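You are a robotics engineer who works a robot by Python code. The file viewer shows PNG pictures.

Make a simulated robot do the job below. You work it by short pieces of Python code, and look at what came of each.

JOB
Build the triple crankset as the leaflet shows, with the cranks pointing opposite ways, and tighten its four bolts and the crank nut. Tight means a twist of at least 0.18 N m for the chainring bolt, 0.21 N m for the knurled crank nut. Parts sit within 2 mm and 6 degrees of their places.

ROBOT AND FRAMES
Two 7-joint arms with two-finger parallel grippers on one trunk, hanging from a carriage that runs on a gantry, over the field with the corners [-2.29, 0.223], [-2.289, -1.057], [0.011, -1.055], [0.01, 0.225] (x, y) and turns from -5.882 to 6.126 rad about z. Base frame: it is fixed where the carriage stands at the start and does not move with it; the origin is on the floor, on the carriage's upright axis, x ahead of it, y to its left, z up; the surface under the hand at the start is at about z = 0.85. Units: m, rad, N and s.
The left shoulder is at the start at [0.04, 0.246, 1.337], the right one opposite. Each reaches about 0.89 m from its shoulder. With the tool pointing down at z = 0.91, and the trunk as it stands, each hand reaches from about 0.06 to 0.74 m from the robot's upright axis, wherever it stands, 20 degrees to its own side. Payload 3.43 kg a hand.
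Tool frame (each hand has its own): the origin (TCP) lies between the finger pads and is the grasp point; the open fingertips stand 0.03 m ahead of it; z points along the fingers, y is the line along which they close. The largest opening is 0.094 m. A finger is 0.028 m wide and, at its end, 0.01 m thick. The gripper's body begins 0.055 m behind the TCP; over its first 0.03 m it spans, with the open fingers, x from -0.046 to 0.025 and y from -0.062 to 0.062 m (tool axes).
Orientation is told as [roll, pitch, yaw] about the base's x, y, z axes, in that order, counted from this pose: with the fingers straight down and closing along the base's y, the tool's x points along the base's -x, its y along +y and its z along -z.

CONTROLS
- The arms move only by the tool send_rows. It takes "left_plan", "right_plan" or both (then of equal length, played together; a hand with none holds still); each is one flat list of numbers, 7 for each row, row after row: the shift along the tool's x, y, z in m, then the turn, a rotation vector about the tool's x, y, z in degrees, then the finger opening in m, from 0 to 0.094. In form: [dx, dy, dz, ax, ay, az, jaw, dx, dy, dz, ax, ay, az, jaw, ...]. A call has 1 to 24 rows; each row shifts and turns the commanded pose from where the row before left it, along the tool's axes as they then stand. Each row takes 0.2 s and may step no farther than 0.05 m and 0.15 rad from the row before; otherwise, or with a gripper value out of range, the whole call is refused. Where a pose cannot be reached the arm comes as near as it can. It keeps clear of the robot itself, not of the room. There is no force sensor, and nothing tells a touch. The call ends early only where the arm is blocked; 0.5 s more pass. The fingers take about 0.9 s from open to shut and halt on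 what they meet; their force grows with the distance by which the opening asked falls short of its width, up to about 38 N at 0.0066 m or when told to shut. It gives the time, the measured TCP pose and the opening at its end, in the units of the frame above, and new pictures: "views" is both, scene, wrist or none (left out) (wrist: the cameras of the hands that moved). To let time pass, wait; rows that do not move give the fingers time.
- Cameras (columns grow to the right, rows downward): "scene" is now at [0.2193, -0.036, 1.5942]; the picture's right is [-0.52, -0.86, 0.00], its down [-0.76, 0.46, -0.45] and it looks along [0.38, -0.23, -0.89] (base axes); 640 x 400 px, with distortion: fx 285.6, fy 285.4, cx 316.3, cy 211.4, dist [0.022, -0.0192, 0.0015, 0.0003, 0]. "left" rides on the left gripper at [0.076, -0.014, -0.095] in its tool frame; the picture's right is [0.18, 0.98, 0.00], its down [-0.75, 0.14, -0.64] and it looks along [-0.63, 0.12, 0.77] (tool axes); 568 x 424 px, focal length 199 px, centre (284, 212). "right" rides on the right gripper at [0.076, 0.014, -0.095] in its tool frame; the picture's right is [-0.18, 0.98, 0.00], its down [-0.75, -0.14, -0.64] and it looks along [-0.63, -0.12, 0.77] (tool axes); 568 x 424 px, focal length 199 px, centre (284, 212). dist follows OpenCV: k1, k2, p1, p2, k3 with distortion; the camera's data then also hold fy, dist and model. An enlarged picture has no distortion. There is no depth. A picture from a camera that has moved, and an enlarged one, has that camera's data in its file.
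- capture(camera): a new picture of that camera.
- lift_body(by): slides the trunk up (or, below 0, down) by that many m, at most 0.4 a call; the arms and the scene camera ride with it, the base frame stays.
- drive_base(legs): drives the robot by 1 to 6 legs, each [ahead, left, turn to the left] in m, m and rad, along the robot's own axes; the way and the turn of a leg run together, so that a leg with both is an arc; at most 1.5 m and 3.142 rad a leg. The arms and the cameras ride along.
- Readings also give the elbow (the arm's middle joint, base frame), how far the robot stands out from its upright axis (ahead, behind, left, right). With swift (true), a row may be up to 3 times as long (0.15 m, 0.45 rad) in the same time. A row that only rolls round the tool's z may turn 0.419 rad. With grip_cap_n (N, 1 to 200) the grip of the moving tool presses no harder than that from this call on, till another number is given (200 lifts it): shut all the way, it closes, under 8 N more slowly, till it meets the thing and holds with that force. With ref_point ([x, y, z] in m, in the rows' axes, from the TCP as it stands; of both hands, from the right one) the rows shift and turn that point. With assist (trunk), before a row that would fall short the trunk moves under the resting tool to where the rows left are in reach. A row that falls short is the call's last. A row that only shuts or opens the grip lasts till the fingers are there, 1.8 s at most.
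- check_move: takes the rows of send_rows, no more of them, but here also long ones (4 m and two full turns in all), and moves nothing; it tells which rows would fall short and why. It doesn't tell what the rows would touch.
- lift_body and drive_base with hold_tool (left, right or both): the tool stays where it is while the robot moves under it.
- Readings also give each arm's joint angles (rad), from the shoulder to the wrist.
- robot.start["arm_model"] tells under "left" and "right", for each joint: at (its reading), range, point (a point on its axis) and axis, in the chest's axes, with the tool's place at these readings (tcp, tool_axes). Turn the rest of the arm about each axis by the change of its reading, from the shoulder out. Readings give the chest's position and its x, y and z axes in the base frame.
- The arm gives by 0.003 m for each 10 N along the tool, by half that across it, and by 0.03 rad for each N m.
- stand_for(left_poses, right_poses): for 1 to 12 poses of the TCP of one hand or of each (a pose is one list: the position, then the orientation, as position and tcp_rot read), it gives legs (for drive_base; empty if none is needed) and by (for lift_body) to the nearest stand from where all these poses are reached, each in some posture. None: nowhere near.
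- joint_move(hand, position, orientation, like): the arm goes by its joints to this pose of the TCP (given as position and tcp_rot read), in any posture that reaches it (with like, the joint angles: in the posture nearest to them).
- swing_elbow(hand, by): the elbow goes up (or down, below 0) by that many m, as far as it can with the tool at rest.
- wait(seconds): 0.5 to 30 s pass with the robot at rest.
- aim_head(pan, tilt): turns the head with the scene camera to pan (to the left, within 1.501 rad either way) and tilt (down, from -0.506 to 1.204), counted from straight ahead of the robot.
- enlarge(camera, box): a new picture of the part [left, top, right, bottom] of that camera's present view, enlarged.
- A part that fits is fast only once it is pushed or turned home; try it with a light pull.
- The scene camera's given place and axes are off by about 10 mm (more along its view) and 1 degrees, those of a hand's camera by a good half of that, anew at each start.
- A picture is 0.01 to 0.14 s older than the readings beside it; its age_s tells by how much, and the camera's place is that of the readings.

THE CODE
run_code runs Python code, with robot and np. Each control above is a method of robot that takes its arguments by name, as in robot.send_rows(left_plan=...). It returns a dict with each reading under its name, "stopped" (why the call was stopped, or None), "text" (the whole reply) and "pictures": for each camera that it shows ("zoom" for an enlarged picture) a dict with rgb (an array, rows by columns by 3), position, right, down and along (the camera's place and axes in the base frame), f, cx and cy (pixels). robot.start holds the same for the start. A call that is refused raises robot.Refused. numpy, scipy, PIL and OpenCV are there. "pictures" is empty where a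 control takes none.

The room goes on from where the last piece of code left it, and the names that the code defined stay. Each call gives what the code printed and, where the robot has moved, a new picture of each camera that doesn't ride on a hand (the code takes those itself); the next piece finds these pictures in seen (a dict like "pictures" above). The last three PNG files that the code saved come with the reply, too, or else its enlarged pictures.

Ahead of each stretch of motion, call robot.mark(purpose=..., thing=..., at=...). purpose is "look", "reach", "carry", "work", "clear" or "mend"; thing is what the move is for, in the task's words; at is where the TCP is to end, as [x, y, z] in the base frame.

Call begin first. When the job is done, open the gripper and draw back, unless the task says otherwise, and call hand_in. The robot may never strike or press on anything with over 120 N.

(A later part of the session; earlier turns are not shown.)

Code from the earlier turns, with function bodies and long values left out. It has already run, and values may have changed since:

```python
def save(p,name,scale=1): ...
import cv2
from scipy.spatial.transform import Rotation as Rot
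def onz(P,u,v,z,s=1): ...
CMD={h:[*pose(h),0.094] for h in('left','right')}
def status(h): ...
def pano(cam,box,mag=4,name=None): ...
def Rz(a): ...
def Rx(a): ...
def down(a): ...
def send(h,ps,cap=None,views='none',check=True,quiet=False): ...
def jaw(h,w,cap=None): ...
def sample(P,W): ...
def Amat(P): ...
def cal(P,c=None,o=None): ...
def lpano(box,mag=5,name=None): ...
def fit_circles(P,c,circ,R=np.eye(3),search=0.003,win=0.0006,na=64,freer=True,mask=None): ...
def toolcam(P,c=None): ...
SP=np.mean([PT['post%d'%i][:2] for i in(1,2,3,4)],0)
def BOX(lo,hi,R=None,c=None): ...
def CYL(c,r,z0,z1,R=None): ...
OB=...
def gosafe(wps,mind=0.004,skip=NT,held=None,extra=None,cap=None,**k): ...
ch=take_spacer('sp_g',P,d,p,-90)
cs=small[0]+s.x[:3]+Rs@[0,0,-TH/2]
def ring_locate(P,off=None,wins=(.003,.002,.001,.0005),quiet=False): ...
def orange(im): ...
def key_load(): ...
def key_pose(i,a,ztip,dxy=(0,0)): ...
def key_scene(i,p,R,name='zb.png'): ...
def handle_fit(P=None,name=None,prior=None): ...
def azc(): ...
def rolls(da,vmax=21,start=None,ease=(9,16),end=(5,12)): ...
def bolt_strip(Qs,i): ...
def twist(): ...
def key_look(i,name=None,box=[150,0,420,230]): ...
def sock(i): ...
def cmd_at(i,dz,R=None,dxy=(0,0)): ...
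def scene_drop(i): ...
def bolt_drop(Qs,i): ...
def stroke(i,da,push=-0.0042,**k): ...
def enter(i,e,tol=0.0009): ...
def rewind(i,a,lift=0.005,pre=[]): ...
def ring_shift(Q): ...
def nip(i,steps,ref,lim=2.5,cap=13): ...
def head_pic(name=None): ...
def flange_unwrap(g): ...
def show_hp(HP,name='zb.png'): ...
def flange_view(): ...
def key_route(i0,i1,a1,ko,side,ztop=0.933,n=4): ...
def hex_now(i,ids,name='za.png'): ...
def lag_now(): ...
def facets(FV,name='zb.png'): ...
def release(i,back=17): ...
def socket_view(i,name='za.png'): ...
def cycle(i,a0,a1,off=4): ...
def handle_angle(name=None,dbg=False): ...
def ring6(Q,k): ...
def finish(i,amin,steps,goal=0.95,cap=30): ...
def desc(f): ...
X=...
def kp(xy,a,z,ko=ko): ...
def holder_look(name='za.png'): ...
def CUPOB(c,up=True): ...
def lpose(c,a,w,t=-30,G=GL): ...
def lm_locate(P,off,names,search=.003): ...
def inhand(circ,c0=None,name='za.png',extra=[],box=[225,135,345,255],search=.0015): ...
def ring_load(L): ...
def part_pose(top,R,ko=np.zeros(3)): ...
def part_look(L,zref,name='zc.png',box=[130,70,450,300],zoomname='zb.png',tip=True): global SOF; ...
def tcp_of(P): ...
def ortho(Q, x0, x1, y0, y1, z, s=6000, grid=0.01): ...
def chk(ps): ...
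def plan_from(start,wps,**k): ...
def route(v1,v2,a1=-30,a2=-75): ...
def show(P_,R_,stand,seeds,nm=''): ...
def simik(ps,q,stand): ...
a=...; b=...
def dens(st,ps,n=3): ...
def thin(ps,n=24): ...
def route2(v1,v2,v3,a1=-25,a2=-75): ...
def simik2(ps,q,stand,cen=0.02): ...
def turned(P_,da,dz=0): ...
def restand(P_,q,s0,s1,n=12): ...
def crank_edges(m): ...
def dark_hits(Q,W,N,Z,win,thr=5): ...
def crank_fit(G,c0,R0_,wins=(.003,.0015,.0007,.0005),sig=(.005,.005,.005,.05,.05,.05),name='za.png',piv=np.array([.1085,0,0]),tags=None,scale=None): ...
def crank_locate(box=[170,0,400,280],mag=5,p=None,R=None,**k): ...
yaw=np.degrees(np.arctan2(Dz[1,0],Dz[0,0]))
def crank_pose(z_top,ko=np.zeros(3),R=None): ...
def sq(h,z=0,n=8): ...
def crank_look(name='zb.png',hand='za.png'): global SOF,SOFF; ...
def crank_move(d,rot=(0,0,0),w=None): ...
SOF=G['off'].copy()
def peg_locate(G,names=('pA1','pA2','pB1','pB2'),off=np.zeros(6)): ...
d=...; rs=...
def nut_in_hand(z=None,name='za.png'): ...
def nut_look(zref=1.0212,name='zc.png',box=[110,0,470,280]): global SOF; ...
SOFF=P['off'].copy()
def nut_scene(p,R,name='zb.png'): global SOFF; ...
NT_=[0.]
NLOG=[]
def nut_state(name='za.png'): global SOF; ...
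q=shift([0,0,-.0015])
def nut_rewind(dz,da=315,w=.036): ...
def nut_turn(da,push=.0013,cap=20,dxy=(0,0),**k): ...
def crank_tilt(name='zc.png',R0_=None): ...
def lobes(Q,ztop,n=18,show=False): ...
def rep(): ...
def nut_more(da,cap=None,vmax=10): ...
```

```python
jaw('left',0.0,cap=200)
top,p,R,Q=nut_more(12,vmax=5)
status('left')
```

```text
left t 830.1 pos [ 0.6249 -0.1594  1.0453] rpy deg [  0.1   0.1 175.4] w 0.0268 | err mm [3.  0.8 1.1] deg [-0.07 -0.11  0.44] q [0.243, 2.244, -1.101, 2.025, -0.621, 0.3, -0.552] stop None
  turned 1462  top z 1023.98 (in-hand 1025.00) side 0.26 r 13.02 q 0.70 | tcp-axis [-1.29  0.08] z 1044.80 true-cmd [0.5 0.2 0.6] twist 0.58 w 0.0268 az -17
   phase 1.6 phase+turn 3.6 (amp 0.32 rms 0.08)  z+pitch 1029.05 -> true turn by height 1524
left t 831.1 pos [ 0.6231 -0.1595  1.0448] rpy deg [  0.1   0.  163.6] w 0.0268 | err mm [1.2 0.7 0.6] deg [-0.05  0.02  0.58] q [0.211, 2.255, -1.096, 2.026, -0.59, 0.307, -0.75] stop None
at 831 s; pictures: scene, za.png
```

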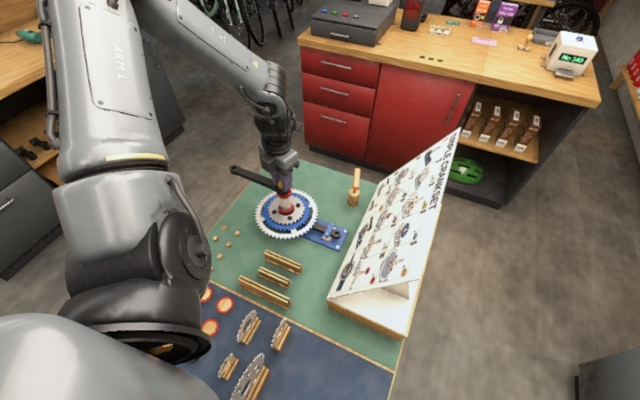

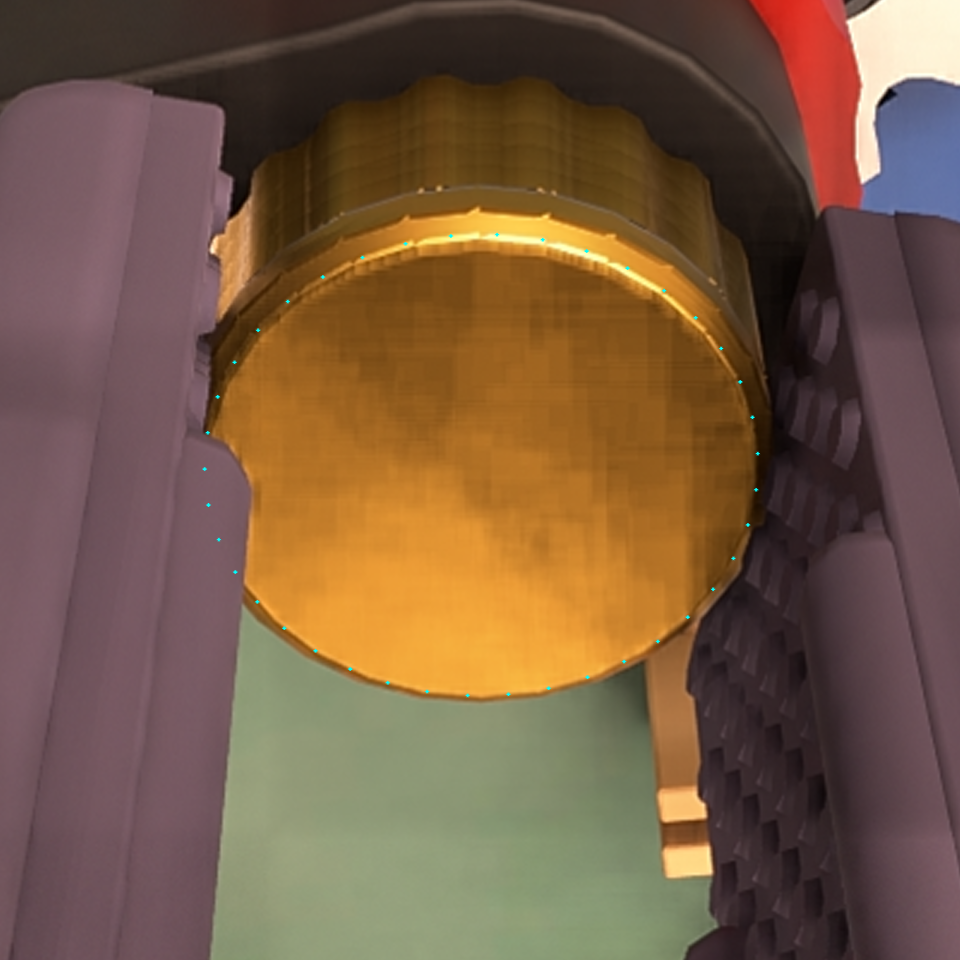

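```python
top,p,R,Q=nut_more(25,vmax=8)
status('left')
```

```text
turned 1487  top z 1024.00 (in-hand 1024.93) side 0.05 r 13.09 q 0.77 | tcp-axis [-1.16  0.88] z 1044.73 true-cmd [0.7 1.  0.5] twist 0.71 w 0.0268 az -42
   phase 18.0 phase+turn 5.0 (amp 0.31 rms 0.08)  z+pitch 1029.17 -> true turn by height 1517
left t 832.3 pos [ 0.6232 -0.1591  1.0447] rpy deg [  0.    0.4 138.7] w 0.0268 | err mm [1.3 1.1 0.5] deg [-0.27 -0.3   0.71] q [0.147, 2.279, -1.093, 2.032, -0.518, 0.314, -1.159] stop None
at 832 s; pictures: scene, za.png
```

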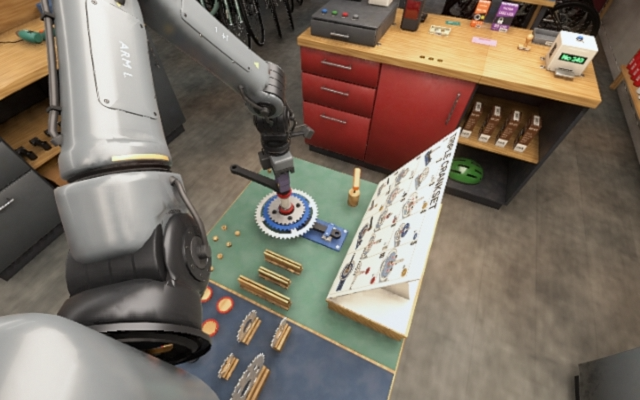

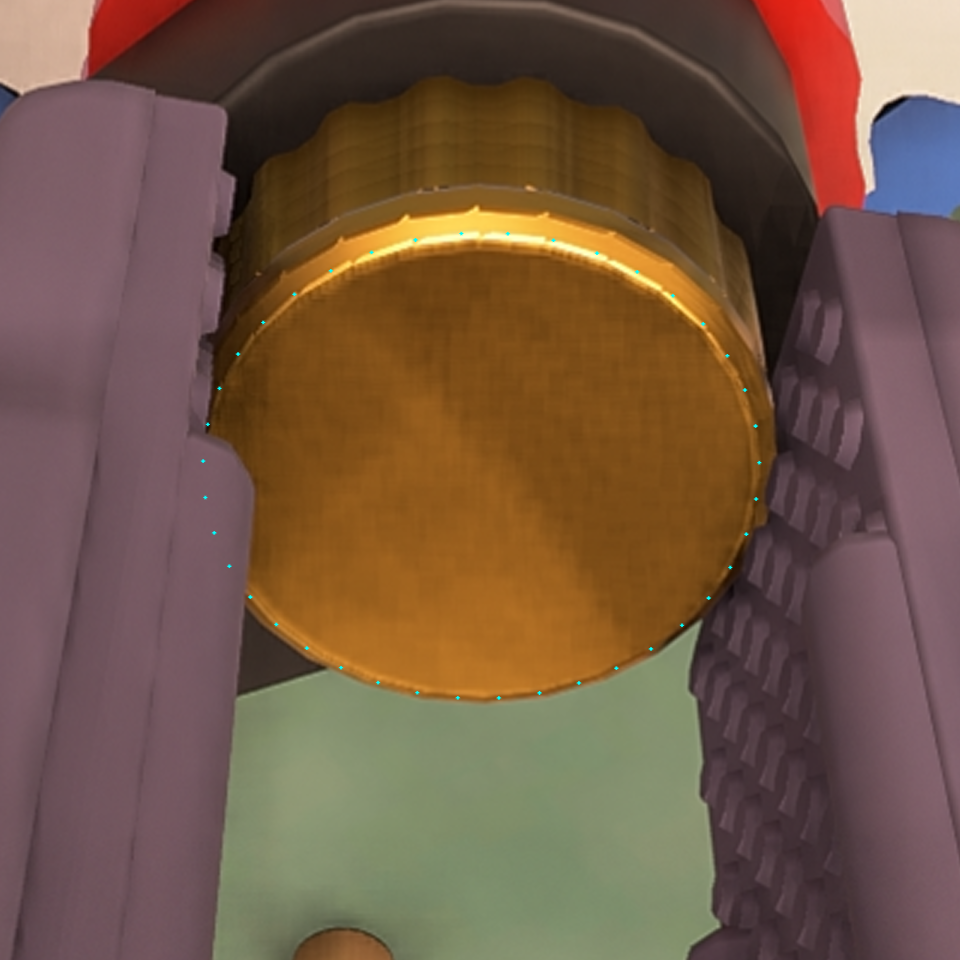

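```python
top,p,R,Q=nut_more(25,vmax=8)
status('left')
```

```text
turned 1512  top z 1024.08 (in-hand 1024.91) side 0.12 r 13.09 q 0.80 | tcp-axis [-0.67  1.18] z 1044.71 true-cmd [1.1 1.3 0.5] twist 0.67 w 0.0268 az -67
   phase 13.8 phase+turn 5.8 (amp 0.31 rms 0.08)  z+pitch 1029.33 -> true turn by height 1495
left t 833.5 pos [ 0.6235 -0.159   1.0447] rpy deg [  0.    0.1 113.7] w 0.0268 | err mm [1.6 1.2 0.5] deg [-0.05 -0.02  0.67] q [0.075, 2.304, -1.079, 2.033, -0.452, 0.325, -1.567] stop None
at 833 s; pictures: scene, za.png
```

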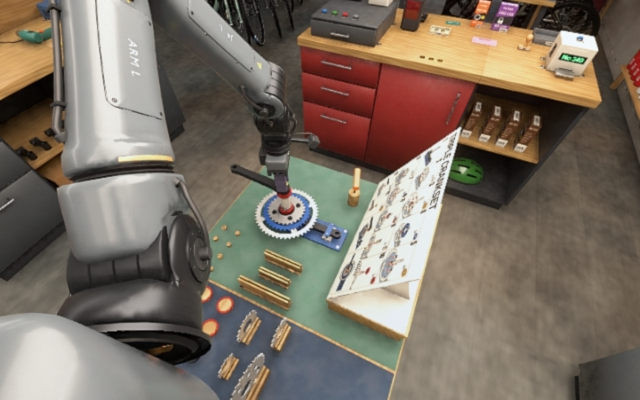

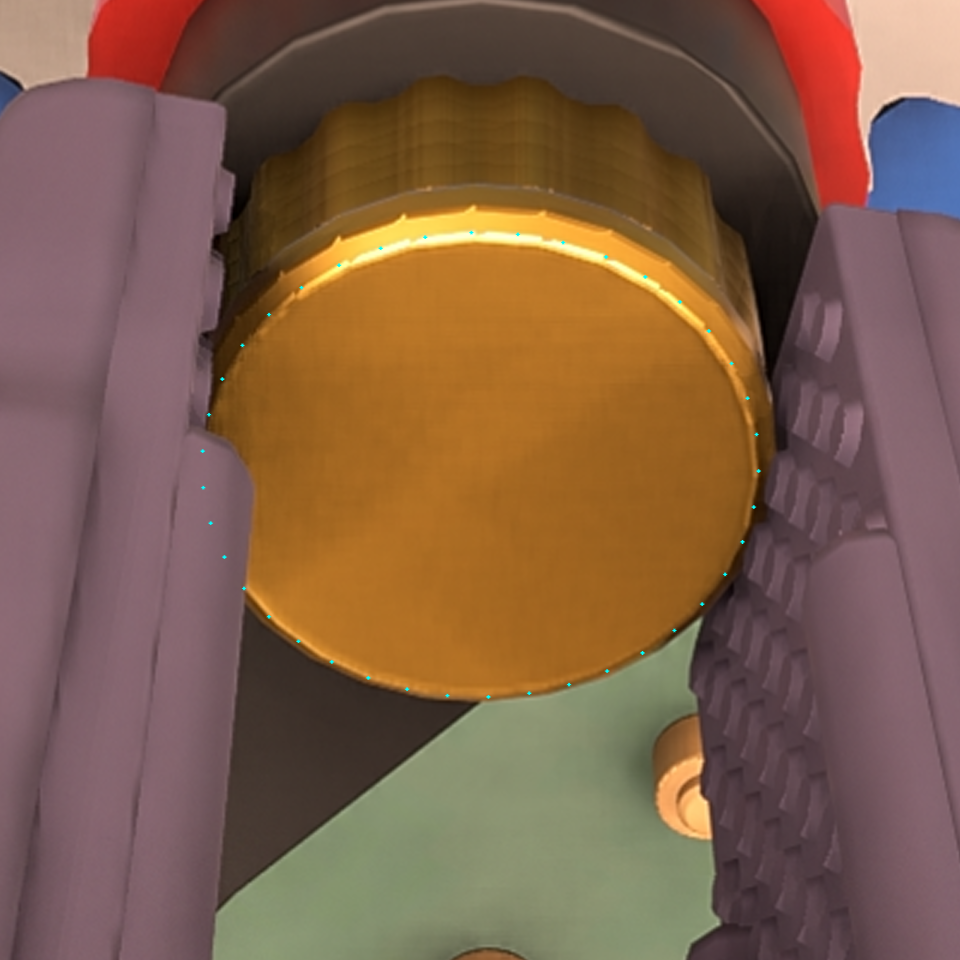

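```python
top,p,R,Q=nut_more(32,vmax=8)
status('left')
```

```text
turned 1544  top z 1024.18 (in-hand 1024.87) side 0.13 r 13.05 q 0.88 | tcp-axis [-0.12  0.3 ] z 1044.67 true-cmd [1.7 0.4 0.5] twist 0.76 w 0.0271 az -99
   phase 18.8 phase+turn 2.8 (amp 0.32 rms 0.09)  z+pitch 1029.54 -> true turn by height 1466
left t 834.9 pos [ 0.6253 -0.1593  1.0444] rpy deg [-0.2  0.6 81.8] w 0.0271 | err mm [3.4 0.9 0.2] deg [-0.59 -0.08  0.76] q [-0.01, 2.337, -1.077, 2.037, -0.351, 0.34, -2.093] stop None
at 835 s; pictures: scene, za.png
```

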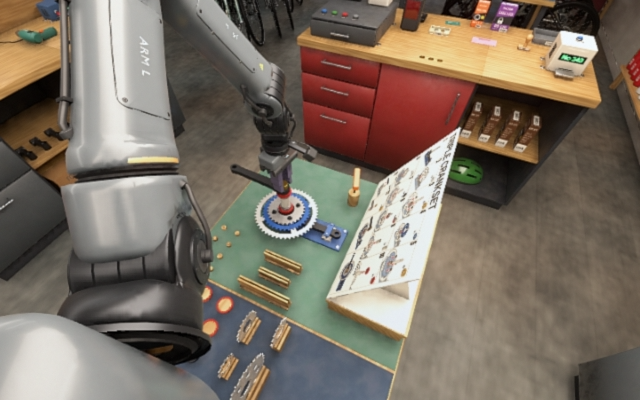

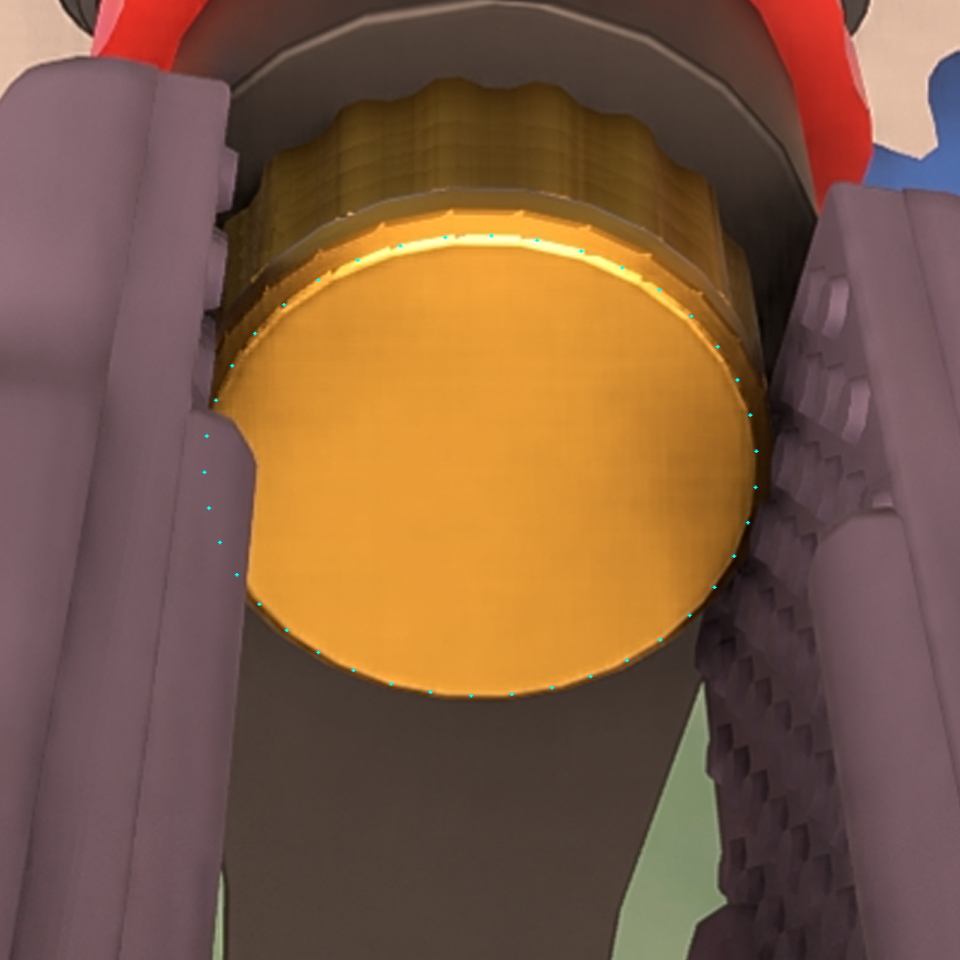

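```python
top,p,R,Q=nut_more(30,vmax=6)
status('left')
def capphase(Q,ztop,n=24):
    d=Q['position'][:2]-SP;a0=np.arctan2(d[1],d[0]);th=a0+np.radians(np.arange(-50,50.1,.25));U=np.stack([np.cos(th),np.sin(th),0*th],1)
    c,rs,_,_=fit_circles(Q,np.r_[SP,ztop],[(.01302,-1)],search=.001)
    t=np.linspace(.0141,.0147,7);v=sample(Q,c+t[:,None,None]*U[None]).mean(-1).max(0);v=v-cv2.GaussianBlur(v[None],(0,0),12)[0]
    z=(v*np.exp(1j*n*th)).sum();return (np.degrees(np.angle(z))/n)%(360/n),abs(z)/len(v)
for nt,z,az,Q_ in NLOG: print(int(nt),int(az),'lobe %.1f'%lobes(Q_,z)[0],'cap %.1f (%.1f)'%capphase(Q_,z),'cap+turn %.1f'%((capphase(Q_,z)[0]+nt)%15))
```

```text
turned 1574  top z 1024.27 (in-hand 1024.81) side 0.05 r 13.01 q 0.89 | tcp-axis [0.24 0.69] z 1044.61 true-cmd [2.  0.8 0.4] twist 0.68 w 0.0270 az -129
   phase 17.2 phase+turn 11.2 (amp 0.32 rms 0.08)  z+pitch 1029.73 -> true turn by height 1440
left t 836.5 pos [ 0.6253 -0.159   1.0443] rpy deg [-0.3  0.  51.7] w 0.027 | err mm [3.4 1.2 0.1] deg [-0.18 -0.22  0.68] q [-0.096, 2.372, -1.072, 2.04, -0.262, 0.346, -2.578] stop None
0 -175 lobe 6.8 cap 5.1 (0.5) cap+turn 5.1
315 -130 lobe 12.4 cap 2.3 (0.6) cap+turn 2.3
315 -175 lobe 12.4 cap 13.5 (0.5) cap+turn 13.5
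630 -129 lobe 17.3 cap 8.9 (0.4) cap+turn 8.9
630 -174 lobe 17.9 cap 6.4 (0.8) cap+turn 6.4
945 -129 lobe 2.9 cap 2.7 (0.5) cap+turn 2.7
945 -174 lobe 2.6 cap 11.2 (0.3) cap+turn 11.2
1260 -129 lobe 8.1 cap 8.5 (0.4) cap+turn 8.5
1260 -174 lobe 8.8 cap 6.1 (0.3) cap+turn 6.1
1420 25 lobe 12.2 cap 0.7 (0.5) cap+turn 10.7
1450 -4 lobe 12.6 cap 12.1 (0.3) cap+turn 7.1
1462 -16 lobe 1.6 cap 11.1 (1.1) cap+turn 3.1
1487 -41 lobe 18.0 cap 14.0 (0.5) cap+turn 1.0
1512 -66 lobe 13.8 cap 0.4 (0.8) cap+turn 12.4
1544 -98 lobe 18.8 cap 2.0 (0.4) cap+turn 1.0
1574 -128 lobe 17.2 cap 3.0 (0.3) cap+turn 2.0
at 836 s; pictures: scene, za.png
```

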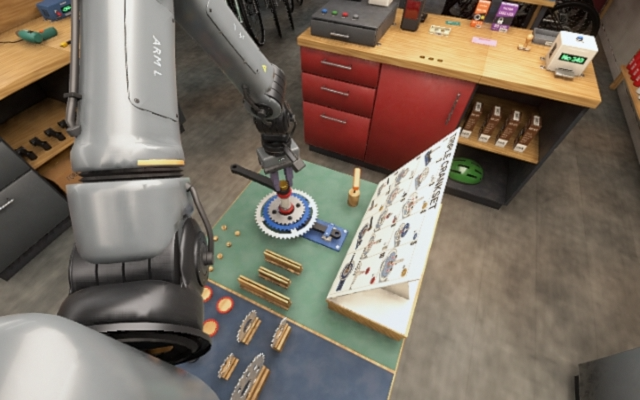

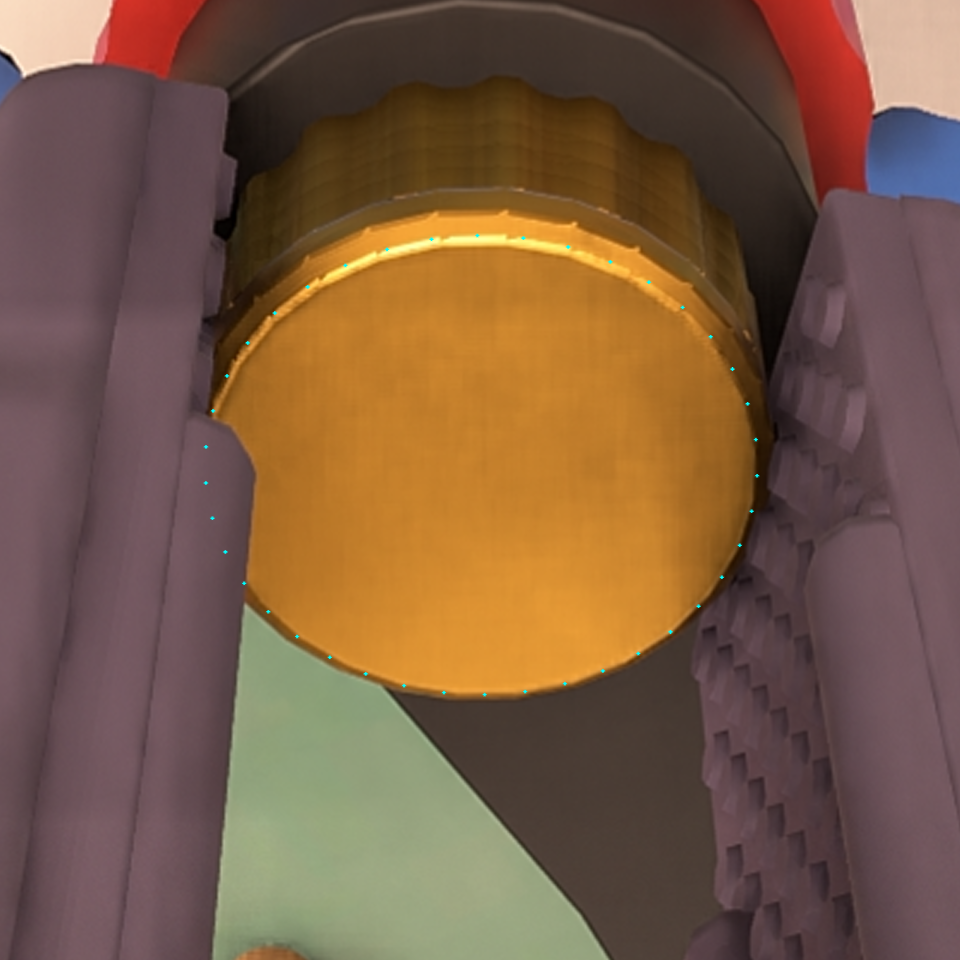

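```python
OB['nutseat']=CYL(np.r_[SP,0],.0143,1.011,1.0245)
p0,R0,_=CMD['left']
endp=np.array([.60,-.05,1.16])
robot.mark(purpose='clear',thing='crank nut',at=list(endp))
jaw('left',.042)
top,p,R,Q=nut_state('zb.png');rep()
gosafe([(p0+[0,0,.035],R0,.046),(np.array([.615,-.13,1.13]),down(-115),.075),(endp,down(-100),.094)],blend=.02,mind=.0015)
```

```text
left t 837.2 pos [ 0.6253 -0.1591  1.0443] rpy deg [-0.3  0.1 51.2] w 0.0418 | err mm [3.4 1.1 0.1] deg [-0.31 -0.2   0.22] q [-0.098, 2.372, -1.072, 2.04, -0.26, 0.346, -2.585] stop None
  turned 1574  top z 1024.08 (in-hand 1024.74) side 0.02 r 13.03 q 0.98 | tcp-axis [0.12 0.5 ] z 1044.54 true-cmd [1.9 0.6 0.3] twist 0.22 w 0.0418 az -129
   phase 17.0 phase+turn 11.0 (amp 0.32 rms 0.08)  z+pitch 1029.55 -> true turn by height 1495
  clearance mm: finger/nutseat 5.9@0, finger/crankseat 9.7@0, finger/thread 16.2@0, finger/spindle 16.9@0
left t 839.3 pos [ 0.6016 -0.05    1.1608] rpy deg [-0.4  0.2 80.6] w 0.0937 | err mm [1.6 0.  0.8] deg [-0.29 -0.36  0.62] q [0.469, 2.562, -1.292, 1.991, -0.735, 0.571, -2.52] stop None
at 839 s; pictures: scene, zb.png
```

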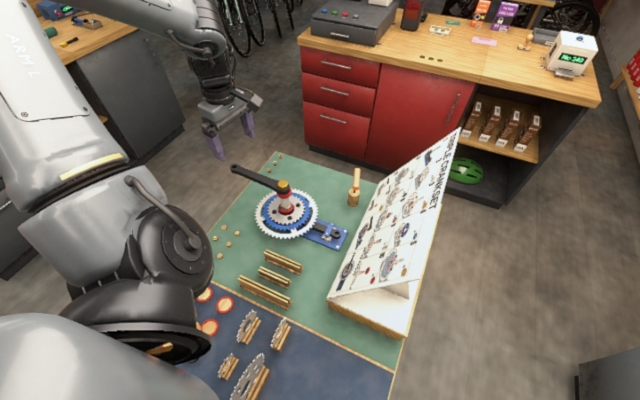

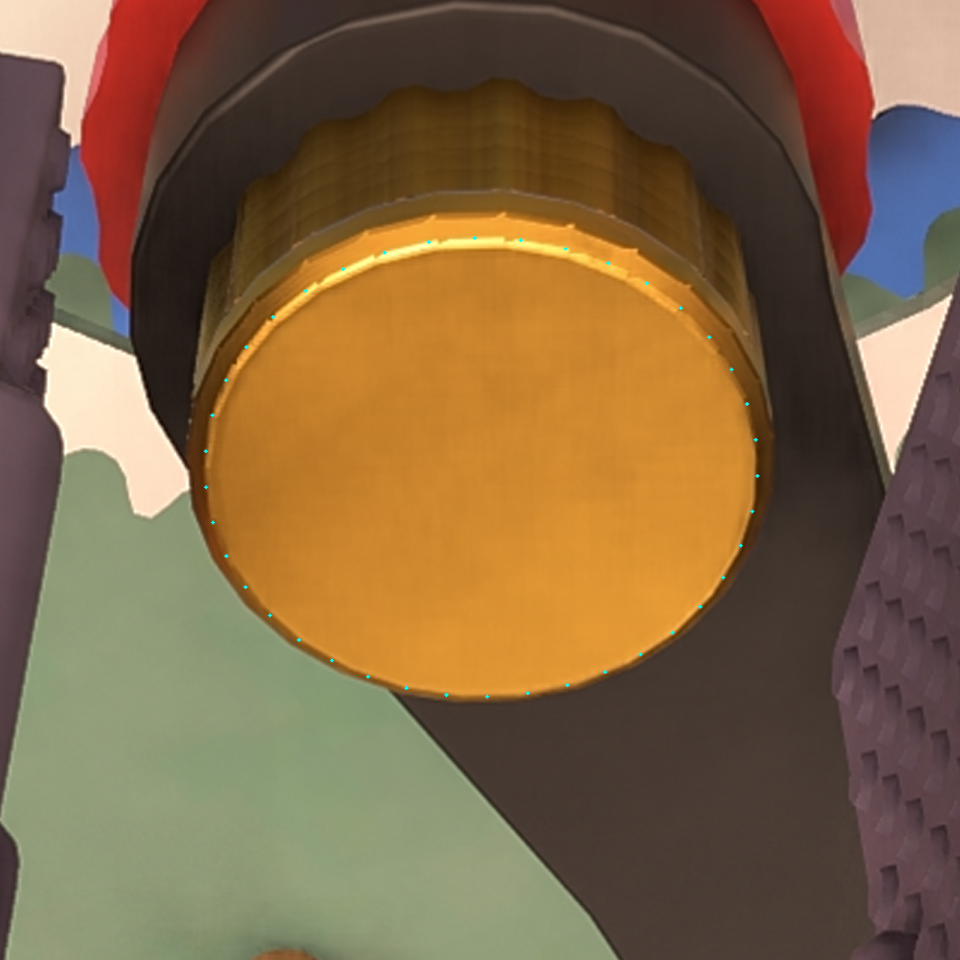

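```python
for nt,z,az,Q_ in NLOG:
    T=toolcam({**Q_,'cam':'left'});Rt=Amat(Q_)@Amat(T).T
    print(int(nt),round(az),'true roll - cmd %.2f deg'%np.degrees(Rot.from_matrix(Rt@down(az).T).as_rotvec()[2]))
P=pano('scene',[215,145,365,255],6);QS=ring_locate(P,off=SOFF,wins=(.004,.002,.001));save(P,'zc.png',1.8)
G=lpano([110,0,470,280],5);p,R=ring_locate(G,off=SOF,wins=(.004,.002,.001,.0005))
c,Rc=crank_fit(G,R.T@(np.r_[SP,1.011]-p),R.T@Rz(90),wins=(.003,.0015,.0007),sig=(.001,.001,.001,.005,.03,.02),piv=np.zeros(3),name='za.png')
cw=p+R@c;Rw=R@Rc;print('crank hole',((cw[:2]-SP)*1000).round(2),'top z %.4f'%cw[2],'deg',np.degrees(Rot.from_matrix(Rw@Rz(90).T).as_rotvec()).round(2))
```

```text
0 -175 true roll - cmd 0.08 deg
315 -130 true roll - cmd 0.22 deg
315 -175 true roll - cmd 0.41 deg
630 -130 true roll - cmd -0.02 deg
630 -175 true roll - cmd 0.40 deg
945 -130 true roll - cmd 0.13 deg
945 -175 true roll - cmd 0.28 deg
1260 -130 true roll - cmd 0.12 deg
1260 -175 true roll - cmd 0.36 deg
1420 25 true roll - cmd 0.58 deg
1450 -5 true roll - cmd 0.55 deg
1462 -17 true roll - cmd 0.58 deg
1487 -42 true roll - cmd 0.72 deg
1512 -67 true roll - cmd 0.83 deg
1544 -99 true roll - cmd 0.74 deg
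1574 -129 true roll - cmd 0.86 deg
1574 -129 true roll - cmd 0.32 deg
  scene off [ 1.9  1.6 -1.5  0.5  0.3  0.7] edges 478
  true tcp [ 0.5997 -0.0498  1.1599] - cmd mm [-0.34  0.21 -0.11] deg [-0.38 -0.35  0.49] edges 236/244
  crank hole in tool mm [104.05 -41.1  153.1 ] change mm [-0.1  -0.27 -3.35] deg [ 0.02 -3.84 -1.95] edges 86/108 [36 44  0  0  0  6]
crank hole [ 0.27 -0.1 ] top z 1.0077 deg [ 3.84  0.02 -1.95]
at 839 s; pictures: zc.png, za.png
```

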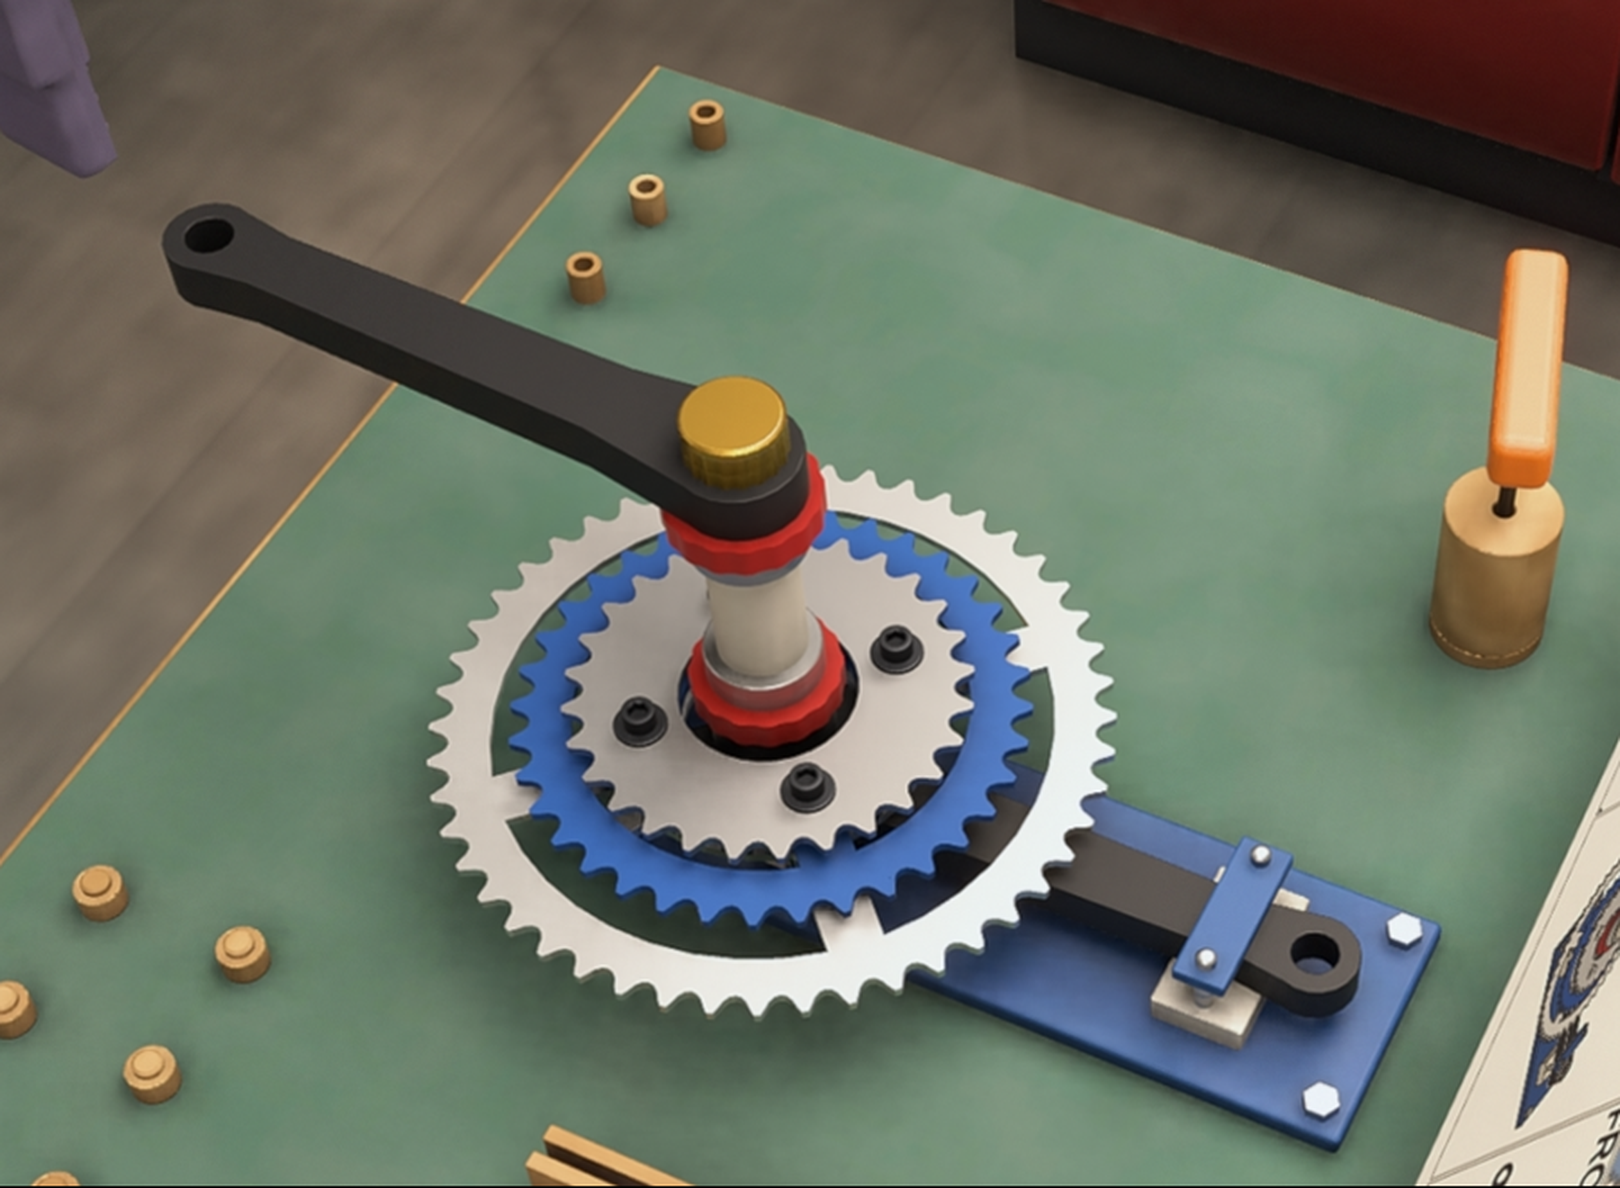

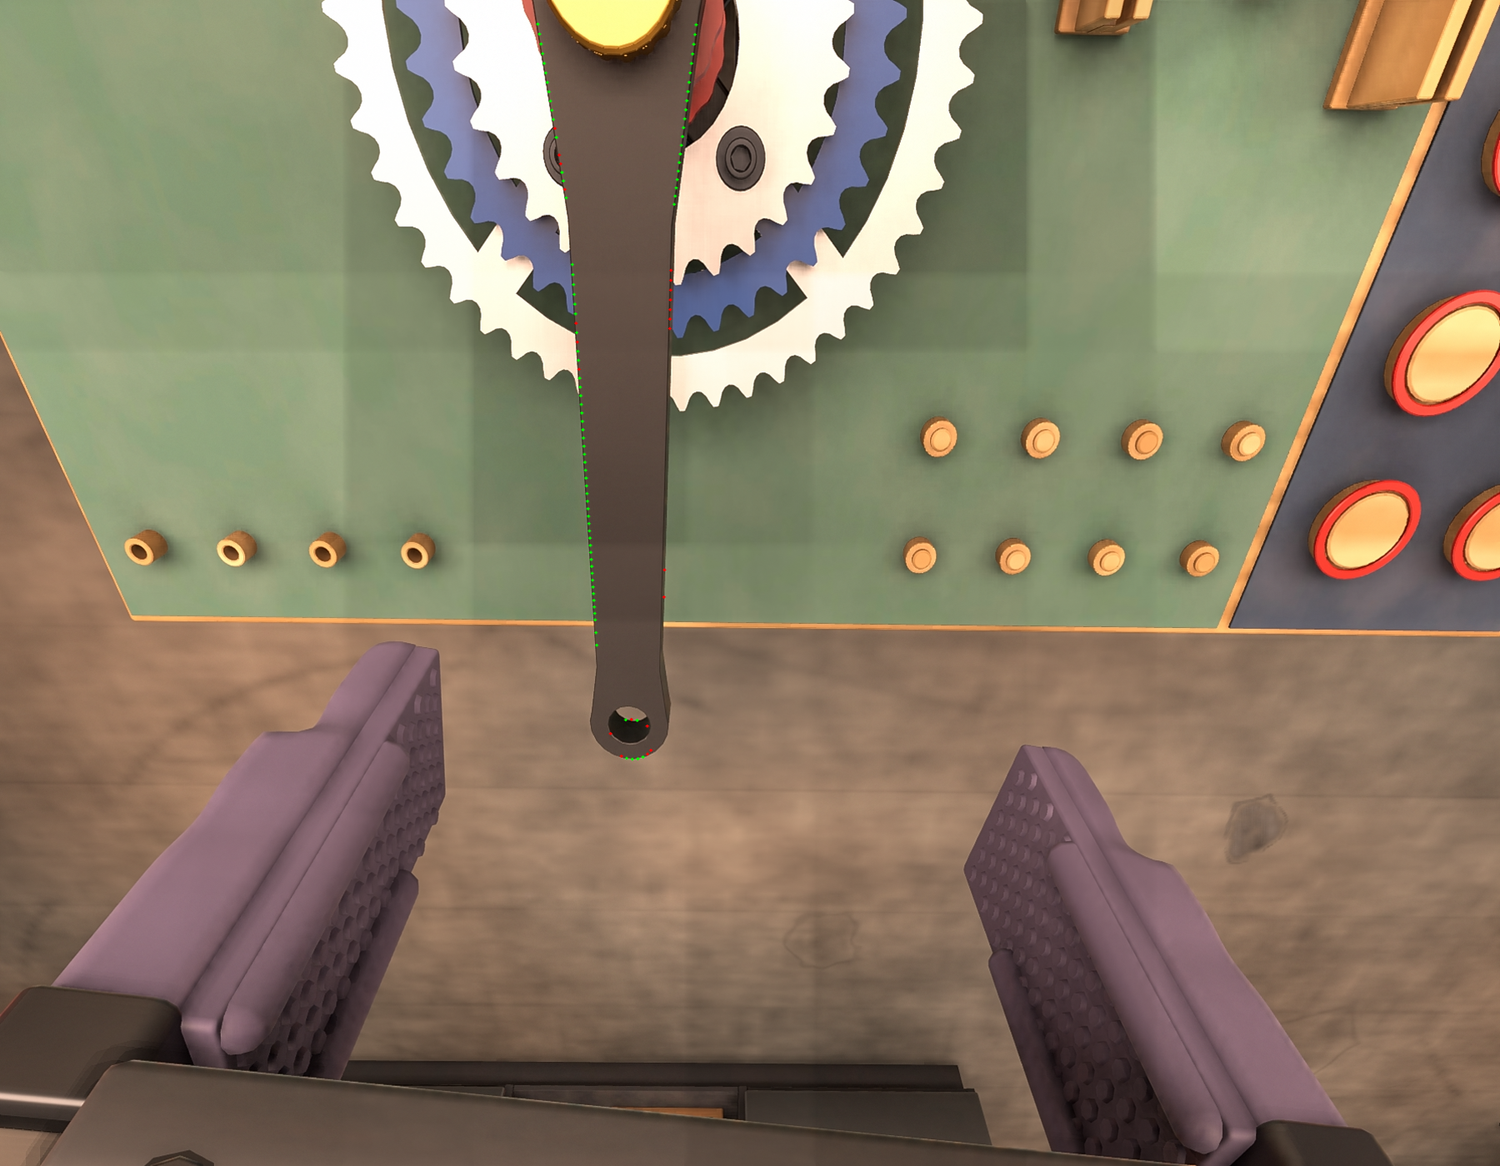

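```python
Qh=cal(G)
a=onz(Qh,[629/1500*1800,725/1500*1800],1.011) if True else None
print('hand',a)
ch,rs,rms,q=fit_circles(Qh,a,[(.007,0)],search=.002);print(ch,rs,q)
b=onz(QS,[209/1.8,235/1.8],1.011);cs,rs2,rms,q2=fit_circles(QS,b,[(.007,1)],search=.002,win=.001);print(b,cs,rs2,q2)
def tri2(Qa,Xa,Qb,Xb):
    A=np.zeros((3,3));B=np.zeros(3)
    for Q_,X in((Qa,Xa),(Qb,Xb)):
        d=X-Q_['position'];d/=np.linalg.norm(d);M=np.eye(3)-np.outer(d,d);A+=M;B+=M@X
    return np.linalg.solve(A,B)
X=tri2(Qh,ch,QS,cs);d=X-np.r_[SP,1.011];print(X,'len',np.linalg.norm(d),'yaw',np.degrees(np.arctan2(-d[0],d[1])),'tilt',np.degrees(d[2]/.17))
yaw=np.degrees(np.arctan2(-d[0],d[1]))
c,Rc=crank_fit(G,R.T@(np.r_[SP,1.011]-p),R.T@Rz(90+yaw),wins=(.001,.0007,.0005),sig=(.0005,.0005,.001,.005,.01,.01),piv=np.zeros(3),name='za.png')
cw=p+R@c;Rw=R@Rc;print('crank hole',((cw[:2]-SP)*1000).round(2),'top z %.4f'%cw[2],'deg',np.degrees(Rot.from_matrix(Rw@Rz(90).T).as_rotvec()).round(2))
```

```text
Traceback (most recent call last):
  File "code331", line 2, in <module>
    a=onz(Qh,[629/1500*1800,725/1500*1800],1.011) if True else None
      ~~~^^^^^^^^^^^^^^^^^^^^^^^^^^^^^^^^^^^^^^^^
TypeError: onz() missing 1 required positional argument: 'z'
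at 839 s; pictures: none, as the robot has not moved
```

```python
a=onz(Qh,629*1.2,725*1.2,1.011);print('hand',a)
ch,rs,rms,q=fit_circles(Qh,a,[(.007,0)],search=.002);print(ch,rs,q)
b=onz(QS,209/1.8,235/1.8,1.011);cs,rs2,rms,q2=fit_circles(QS,b,[(.007,1)],search=.002,win=.001);print(b,cs,rs2,q2)
def tri2(Qa,Xa,Qb,Xb):
    A=np.zeros((3,3));B=np.zeros(3)
    for Q_,X in((Qa,Xa),(Qb,Xb)):
        d=X-Q_['position'];d/=np.linalg.norm(d);M=np.eye(3)-np.outer(d,d);A+=M;B+=M@X
    return np.linalg.solve(A,B)
X=tri2(Qh,ch,QS,cs);d=X-np.r_[SP,1.011];print(X,'len',np.linalg.norm(d),'yaw',np.degrees(np.arctan2(-d[0],d[1])),'tilt',np.degrees(d[2]/.17))
yaw=np.degrees(np.arctan2(-d[0],d[1]))
c,Rc=crank_fit(G,R.T@(np.r_[SP,1.011]-p),R.T@Rz(90+yaw),wins=(.001,.0007,.0005),sig=(.0005,.0005,.001,.005,.01,.01),piv=np.zeros(3),name='za.png')
cw=p+R@c;Rw=R@Rc;print('crank hole',((cw[:2]-SP)*1000).round(2),'top z %.4f'%cw[2],'deg',np.degrees(Rot.from_matrix(Rw@Rz(90).T).as_rotvec()).round(2))
```

```text
hand [0.6312 0.0086 1.011 ]
[0.6312 0.0086 1.011 ] [0.0068] 0.953125
[0.631  0.0082 1.011 ] [0.6309 0.0083 1.011 ] [0.0067] 0.984375
[0.6313 0.0088 1.0105] len 0.1690896140346629 yaw -2.595485385279419 tilt -0.1834518194932271
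  crank hole in tool mm [103.18 -41.04 154.35] change mm [ 0.78 -0.32 -4.6 ] deg [ 0.07 -0.29  0.04] edges 167/173 [43 94 14  0  0 16]
crank hole [0.35 0.77] top z 1.0064 deg [ 0.3   0.06 -2.55]
at 839 s; pictures: za.png
```

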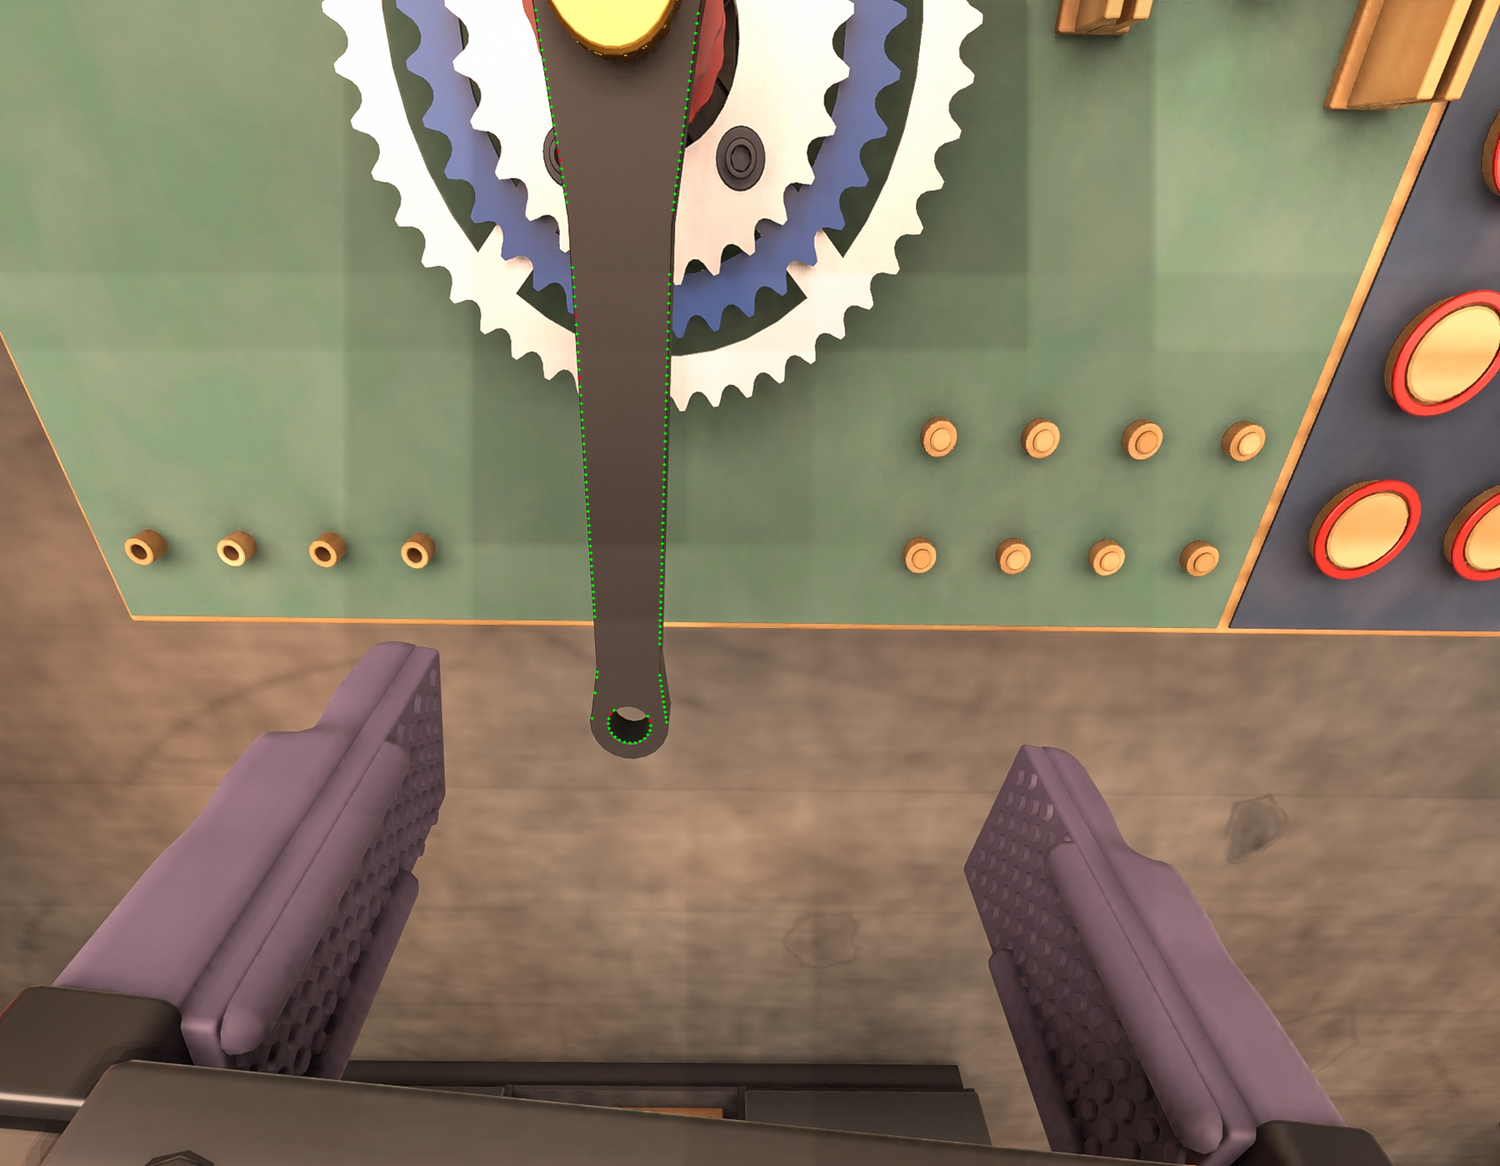

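```python
Rk=Rz(-2.6);b1_=BOX([-.018,-.018,.994],[.018,.04,1.0115],R=Rk,c=np.r_[SP,0]);b2_=BOX([-.0125,.04,.994],[.0125,.184,1.0115],R=Rk,c=np.r_[SP,0])
gS=np.array([SP[0]-.0005,SP[1]+.128,1.0285]);ko=np.array([-.0003,-.0003,0])
Rs=down(-90.2)
robot.mark(purpose='mend',thing='left crank',at=list(gS))
gosafe([(gS+ko+[0,-.002,.05],Rs,.056),(gS+ko,Rs,.052)],blend=.02)
G=lpano([110,0,470,280],5);p,R=ring_locate(G,off=SOF,wins=(.004,.002,.001,.0005));SOF=G['off'].copy()
def crank_yaw(G,p,R,y0,name='za.png'):
    c,Rc=crank_fit(G,R.T@(np.r_[SP,1.011]-p),R.T@Rz(90+y0),wins=(.003,.0015,.0007),sig=(.0003,.0003,.001,.003,.004,.03),piv=np.zeros(3),name=name,scale=.7)
    cw=p+R@c;Rw=R@Rc;r=np.degrees(Rot.from_matrix(Rw@Rz(90).T).as_rotvec());print('crank hole',((cw[:2]-SP)*1000).round(2),'top z %.4f'%cw[2],'deg',r.round(2));return r[2]
y=crank_yaw(G,p,R,-2.6);print('tcp-line',(p[0]-SP[0])*1000)
```

```text
clearance mm: finger/crankseat 6.3@13, bump/crankseat 72.0@13, body/crankseat 74.0@13, cam/nutseat 91.8@13
left t 841.3 pos [ 0.6241 -0.0325  1.0281] rpy deg [-0.3  0.3 90.1] w 0.052 | err mm [ 1.2 -0.1 -0.4] deg [-0.29 -0.29  0.27] q [0.536, 2.243, -1.504, 1.836, -0.627, 0.358, -2.379] stop None
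  true tcp [ 0.623  -0.0329  1.0283] - cmd mm [ 0.08 -0.45 -0.16] deg [-0.5  -0.17  0.33] edges 150/161
  crank hole in tool mm [126.2   -0.59  18.8 ] change mm [ 0.9  -0.16 -0.35] deg [-0.02  0.58  0.06] edges 133/146 [ 3 97 18  2  0 13]
crank hole [0.2  0.89] top z 1.0106 deg [-0.58 -0.   -2.54]
tcp-line -0.724816300919362
at 841 s; pictures: scene, za.png
```

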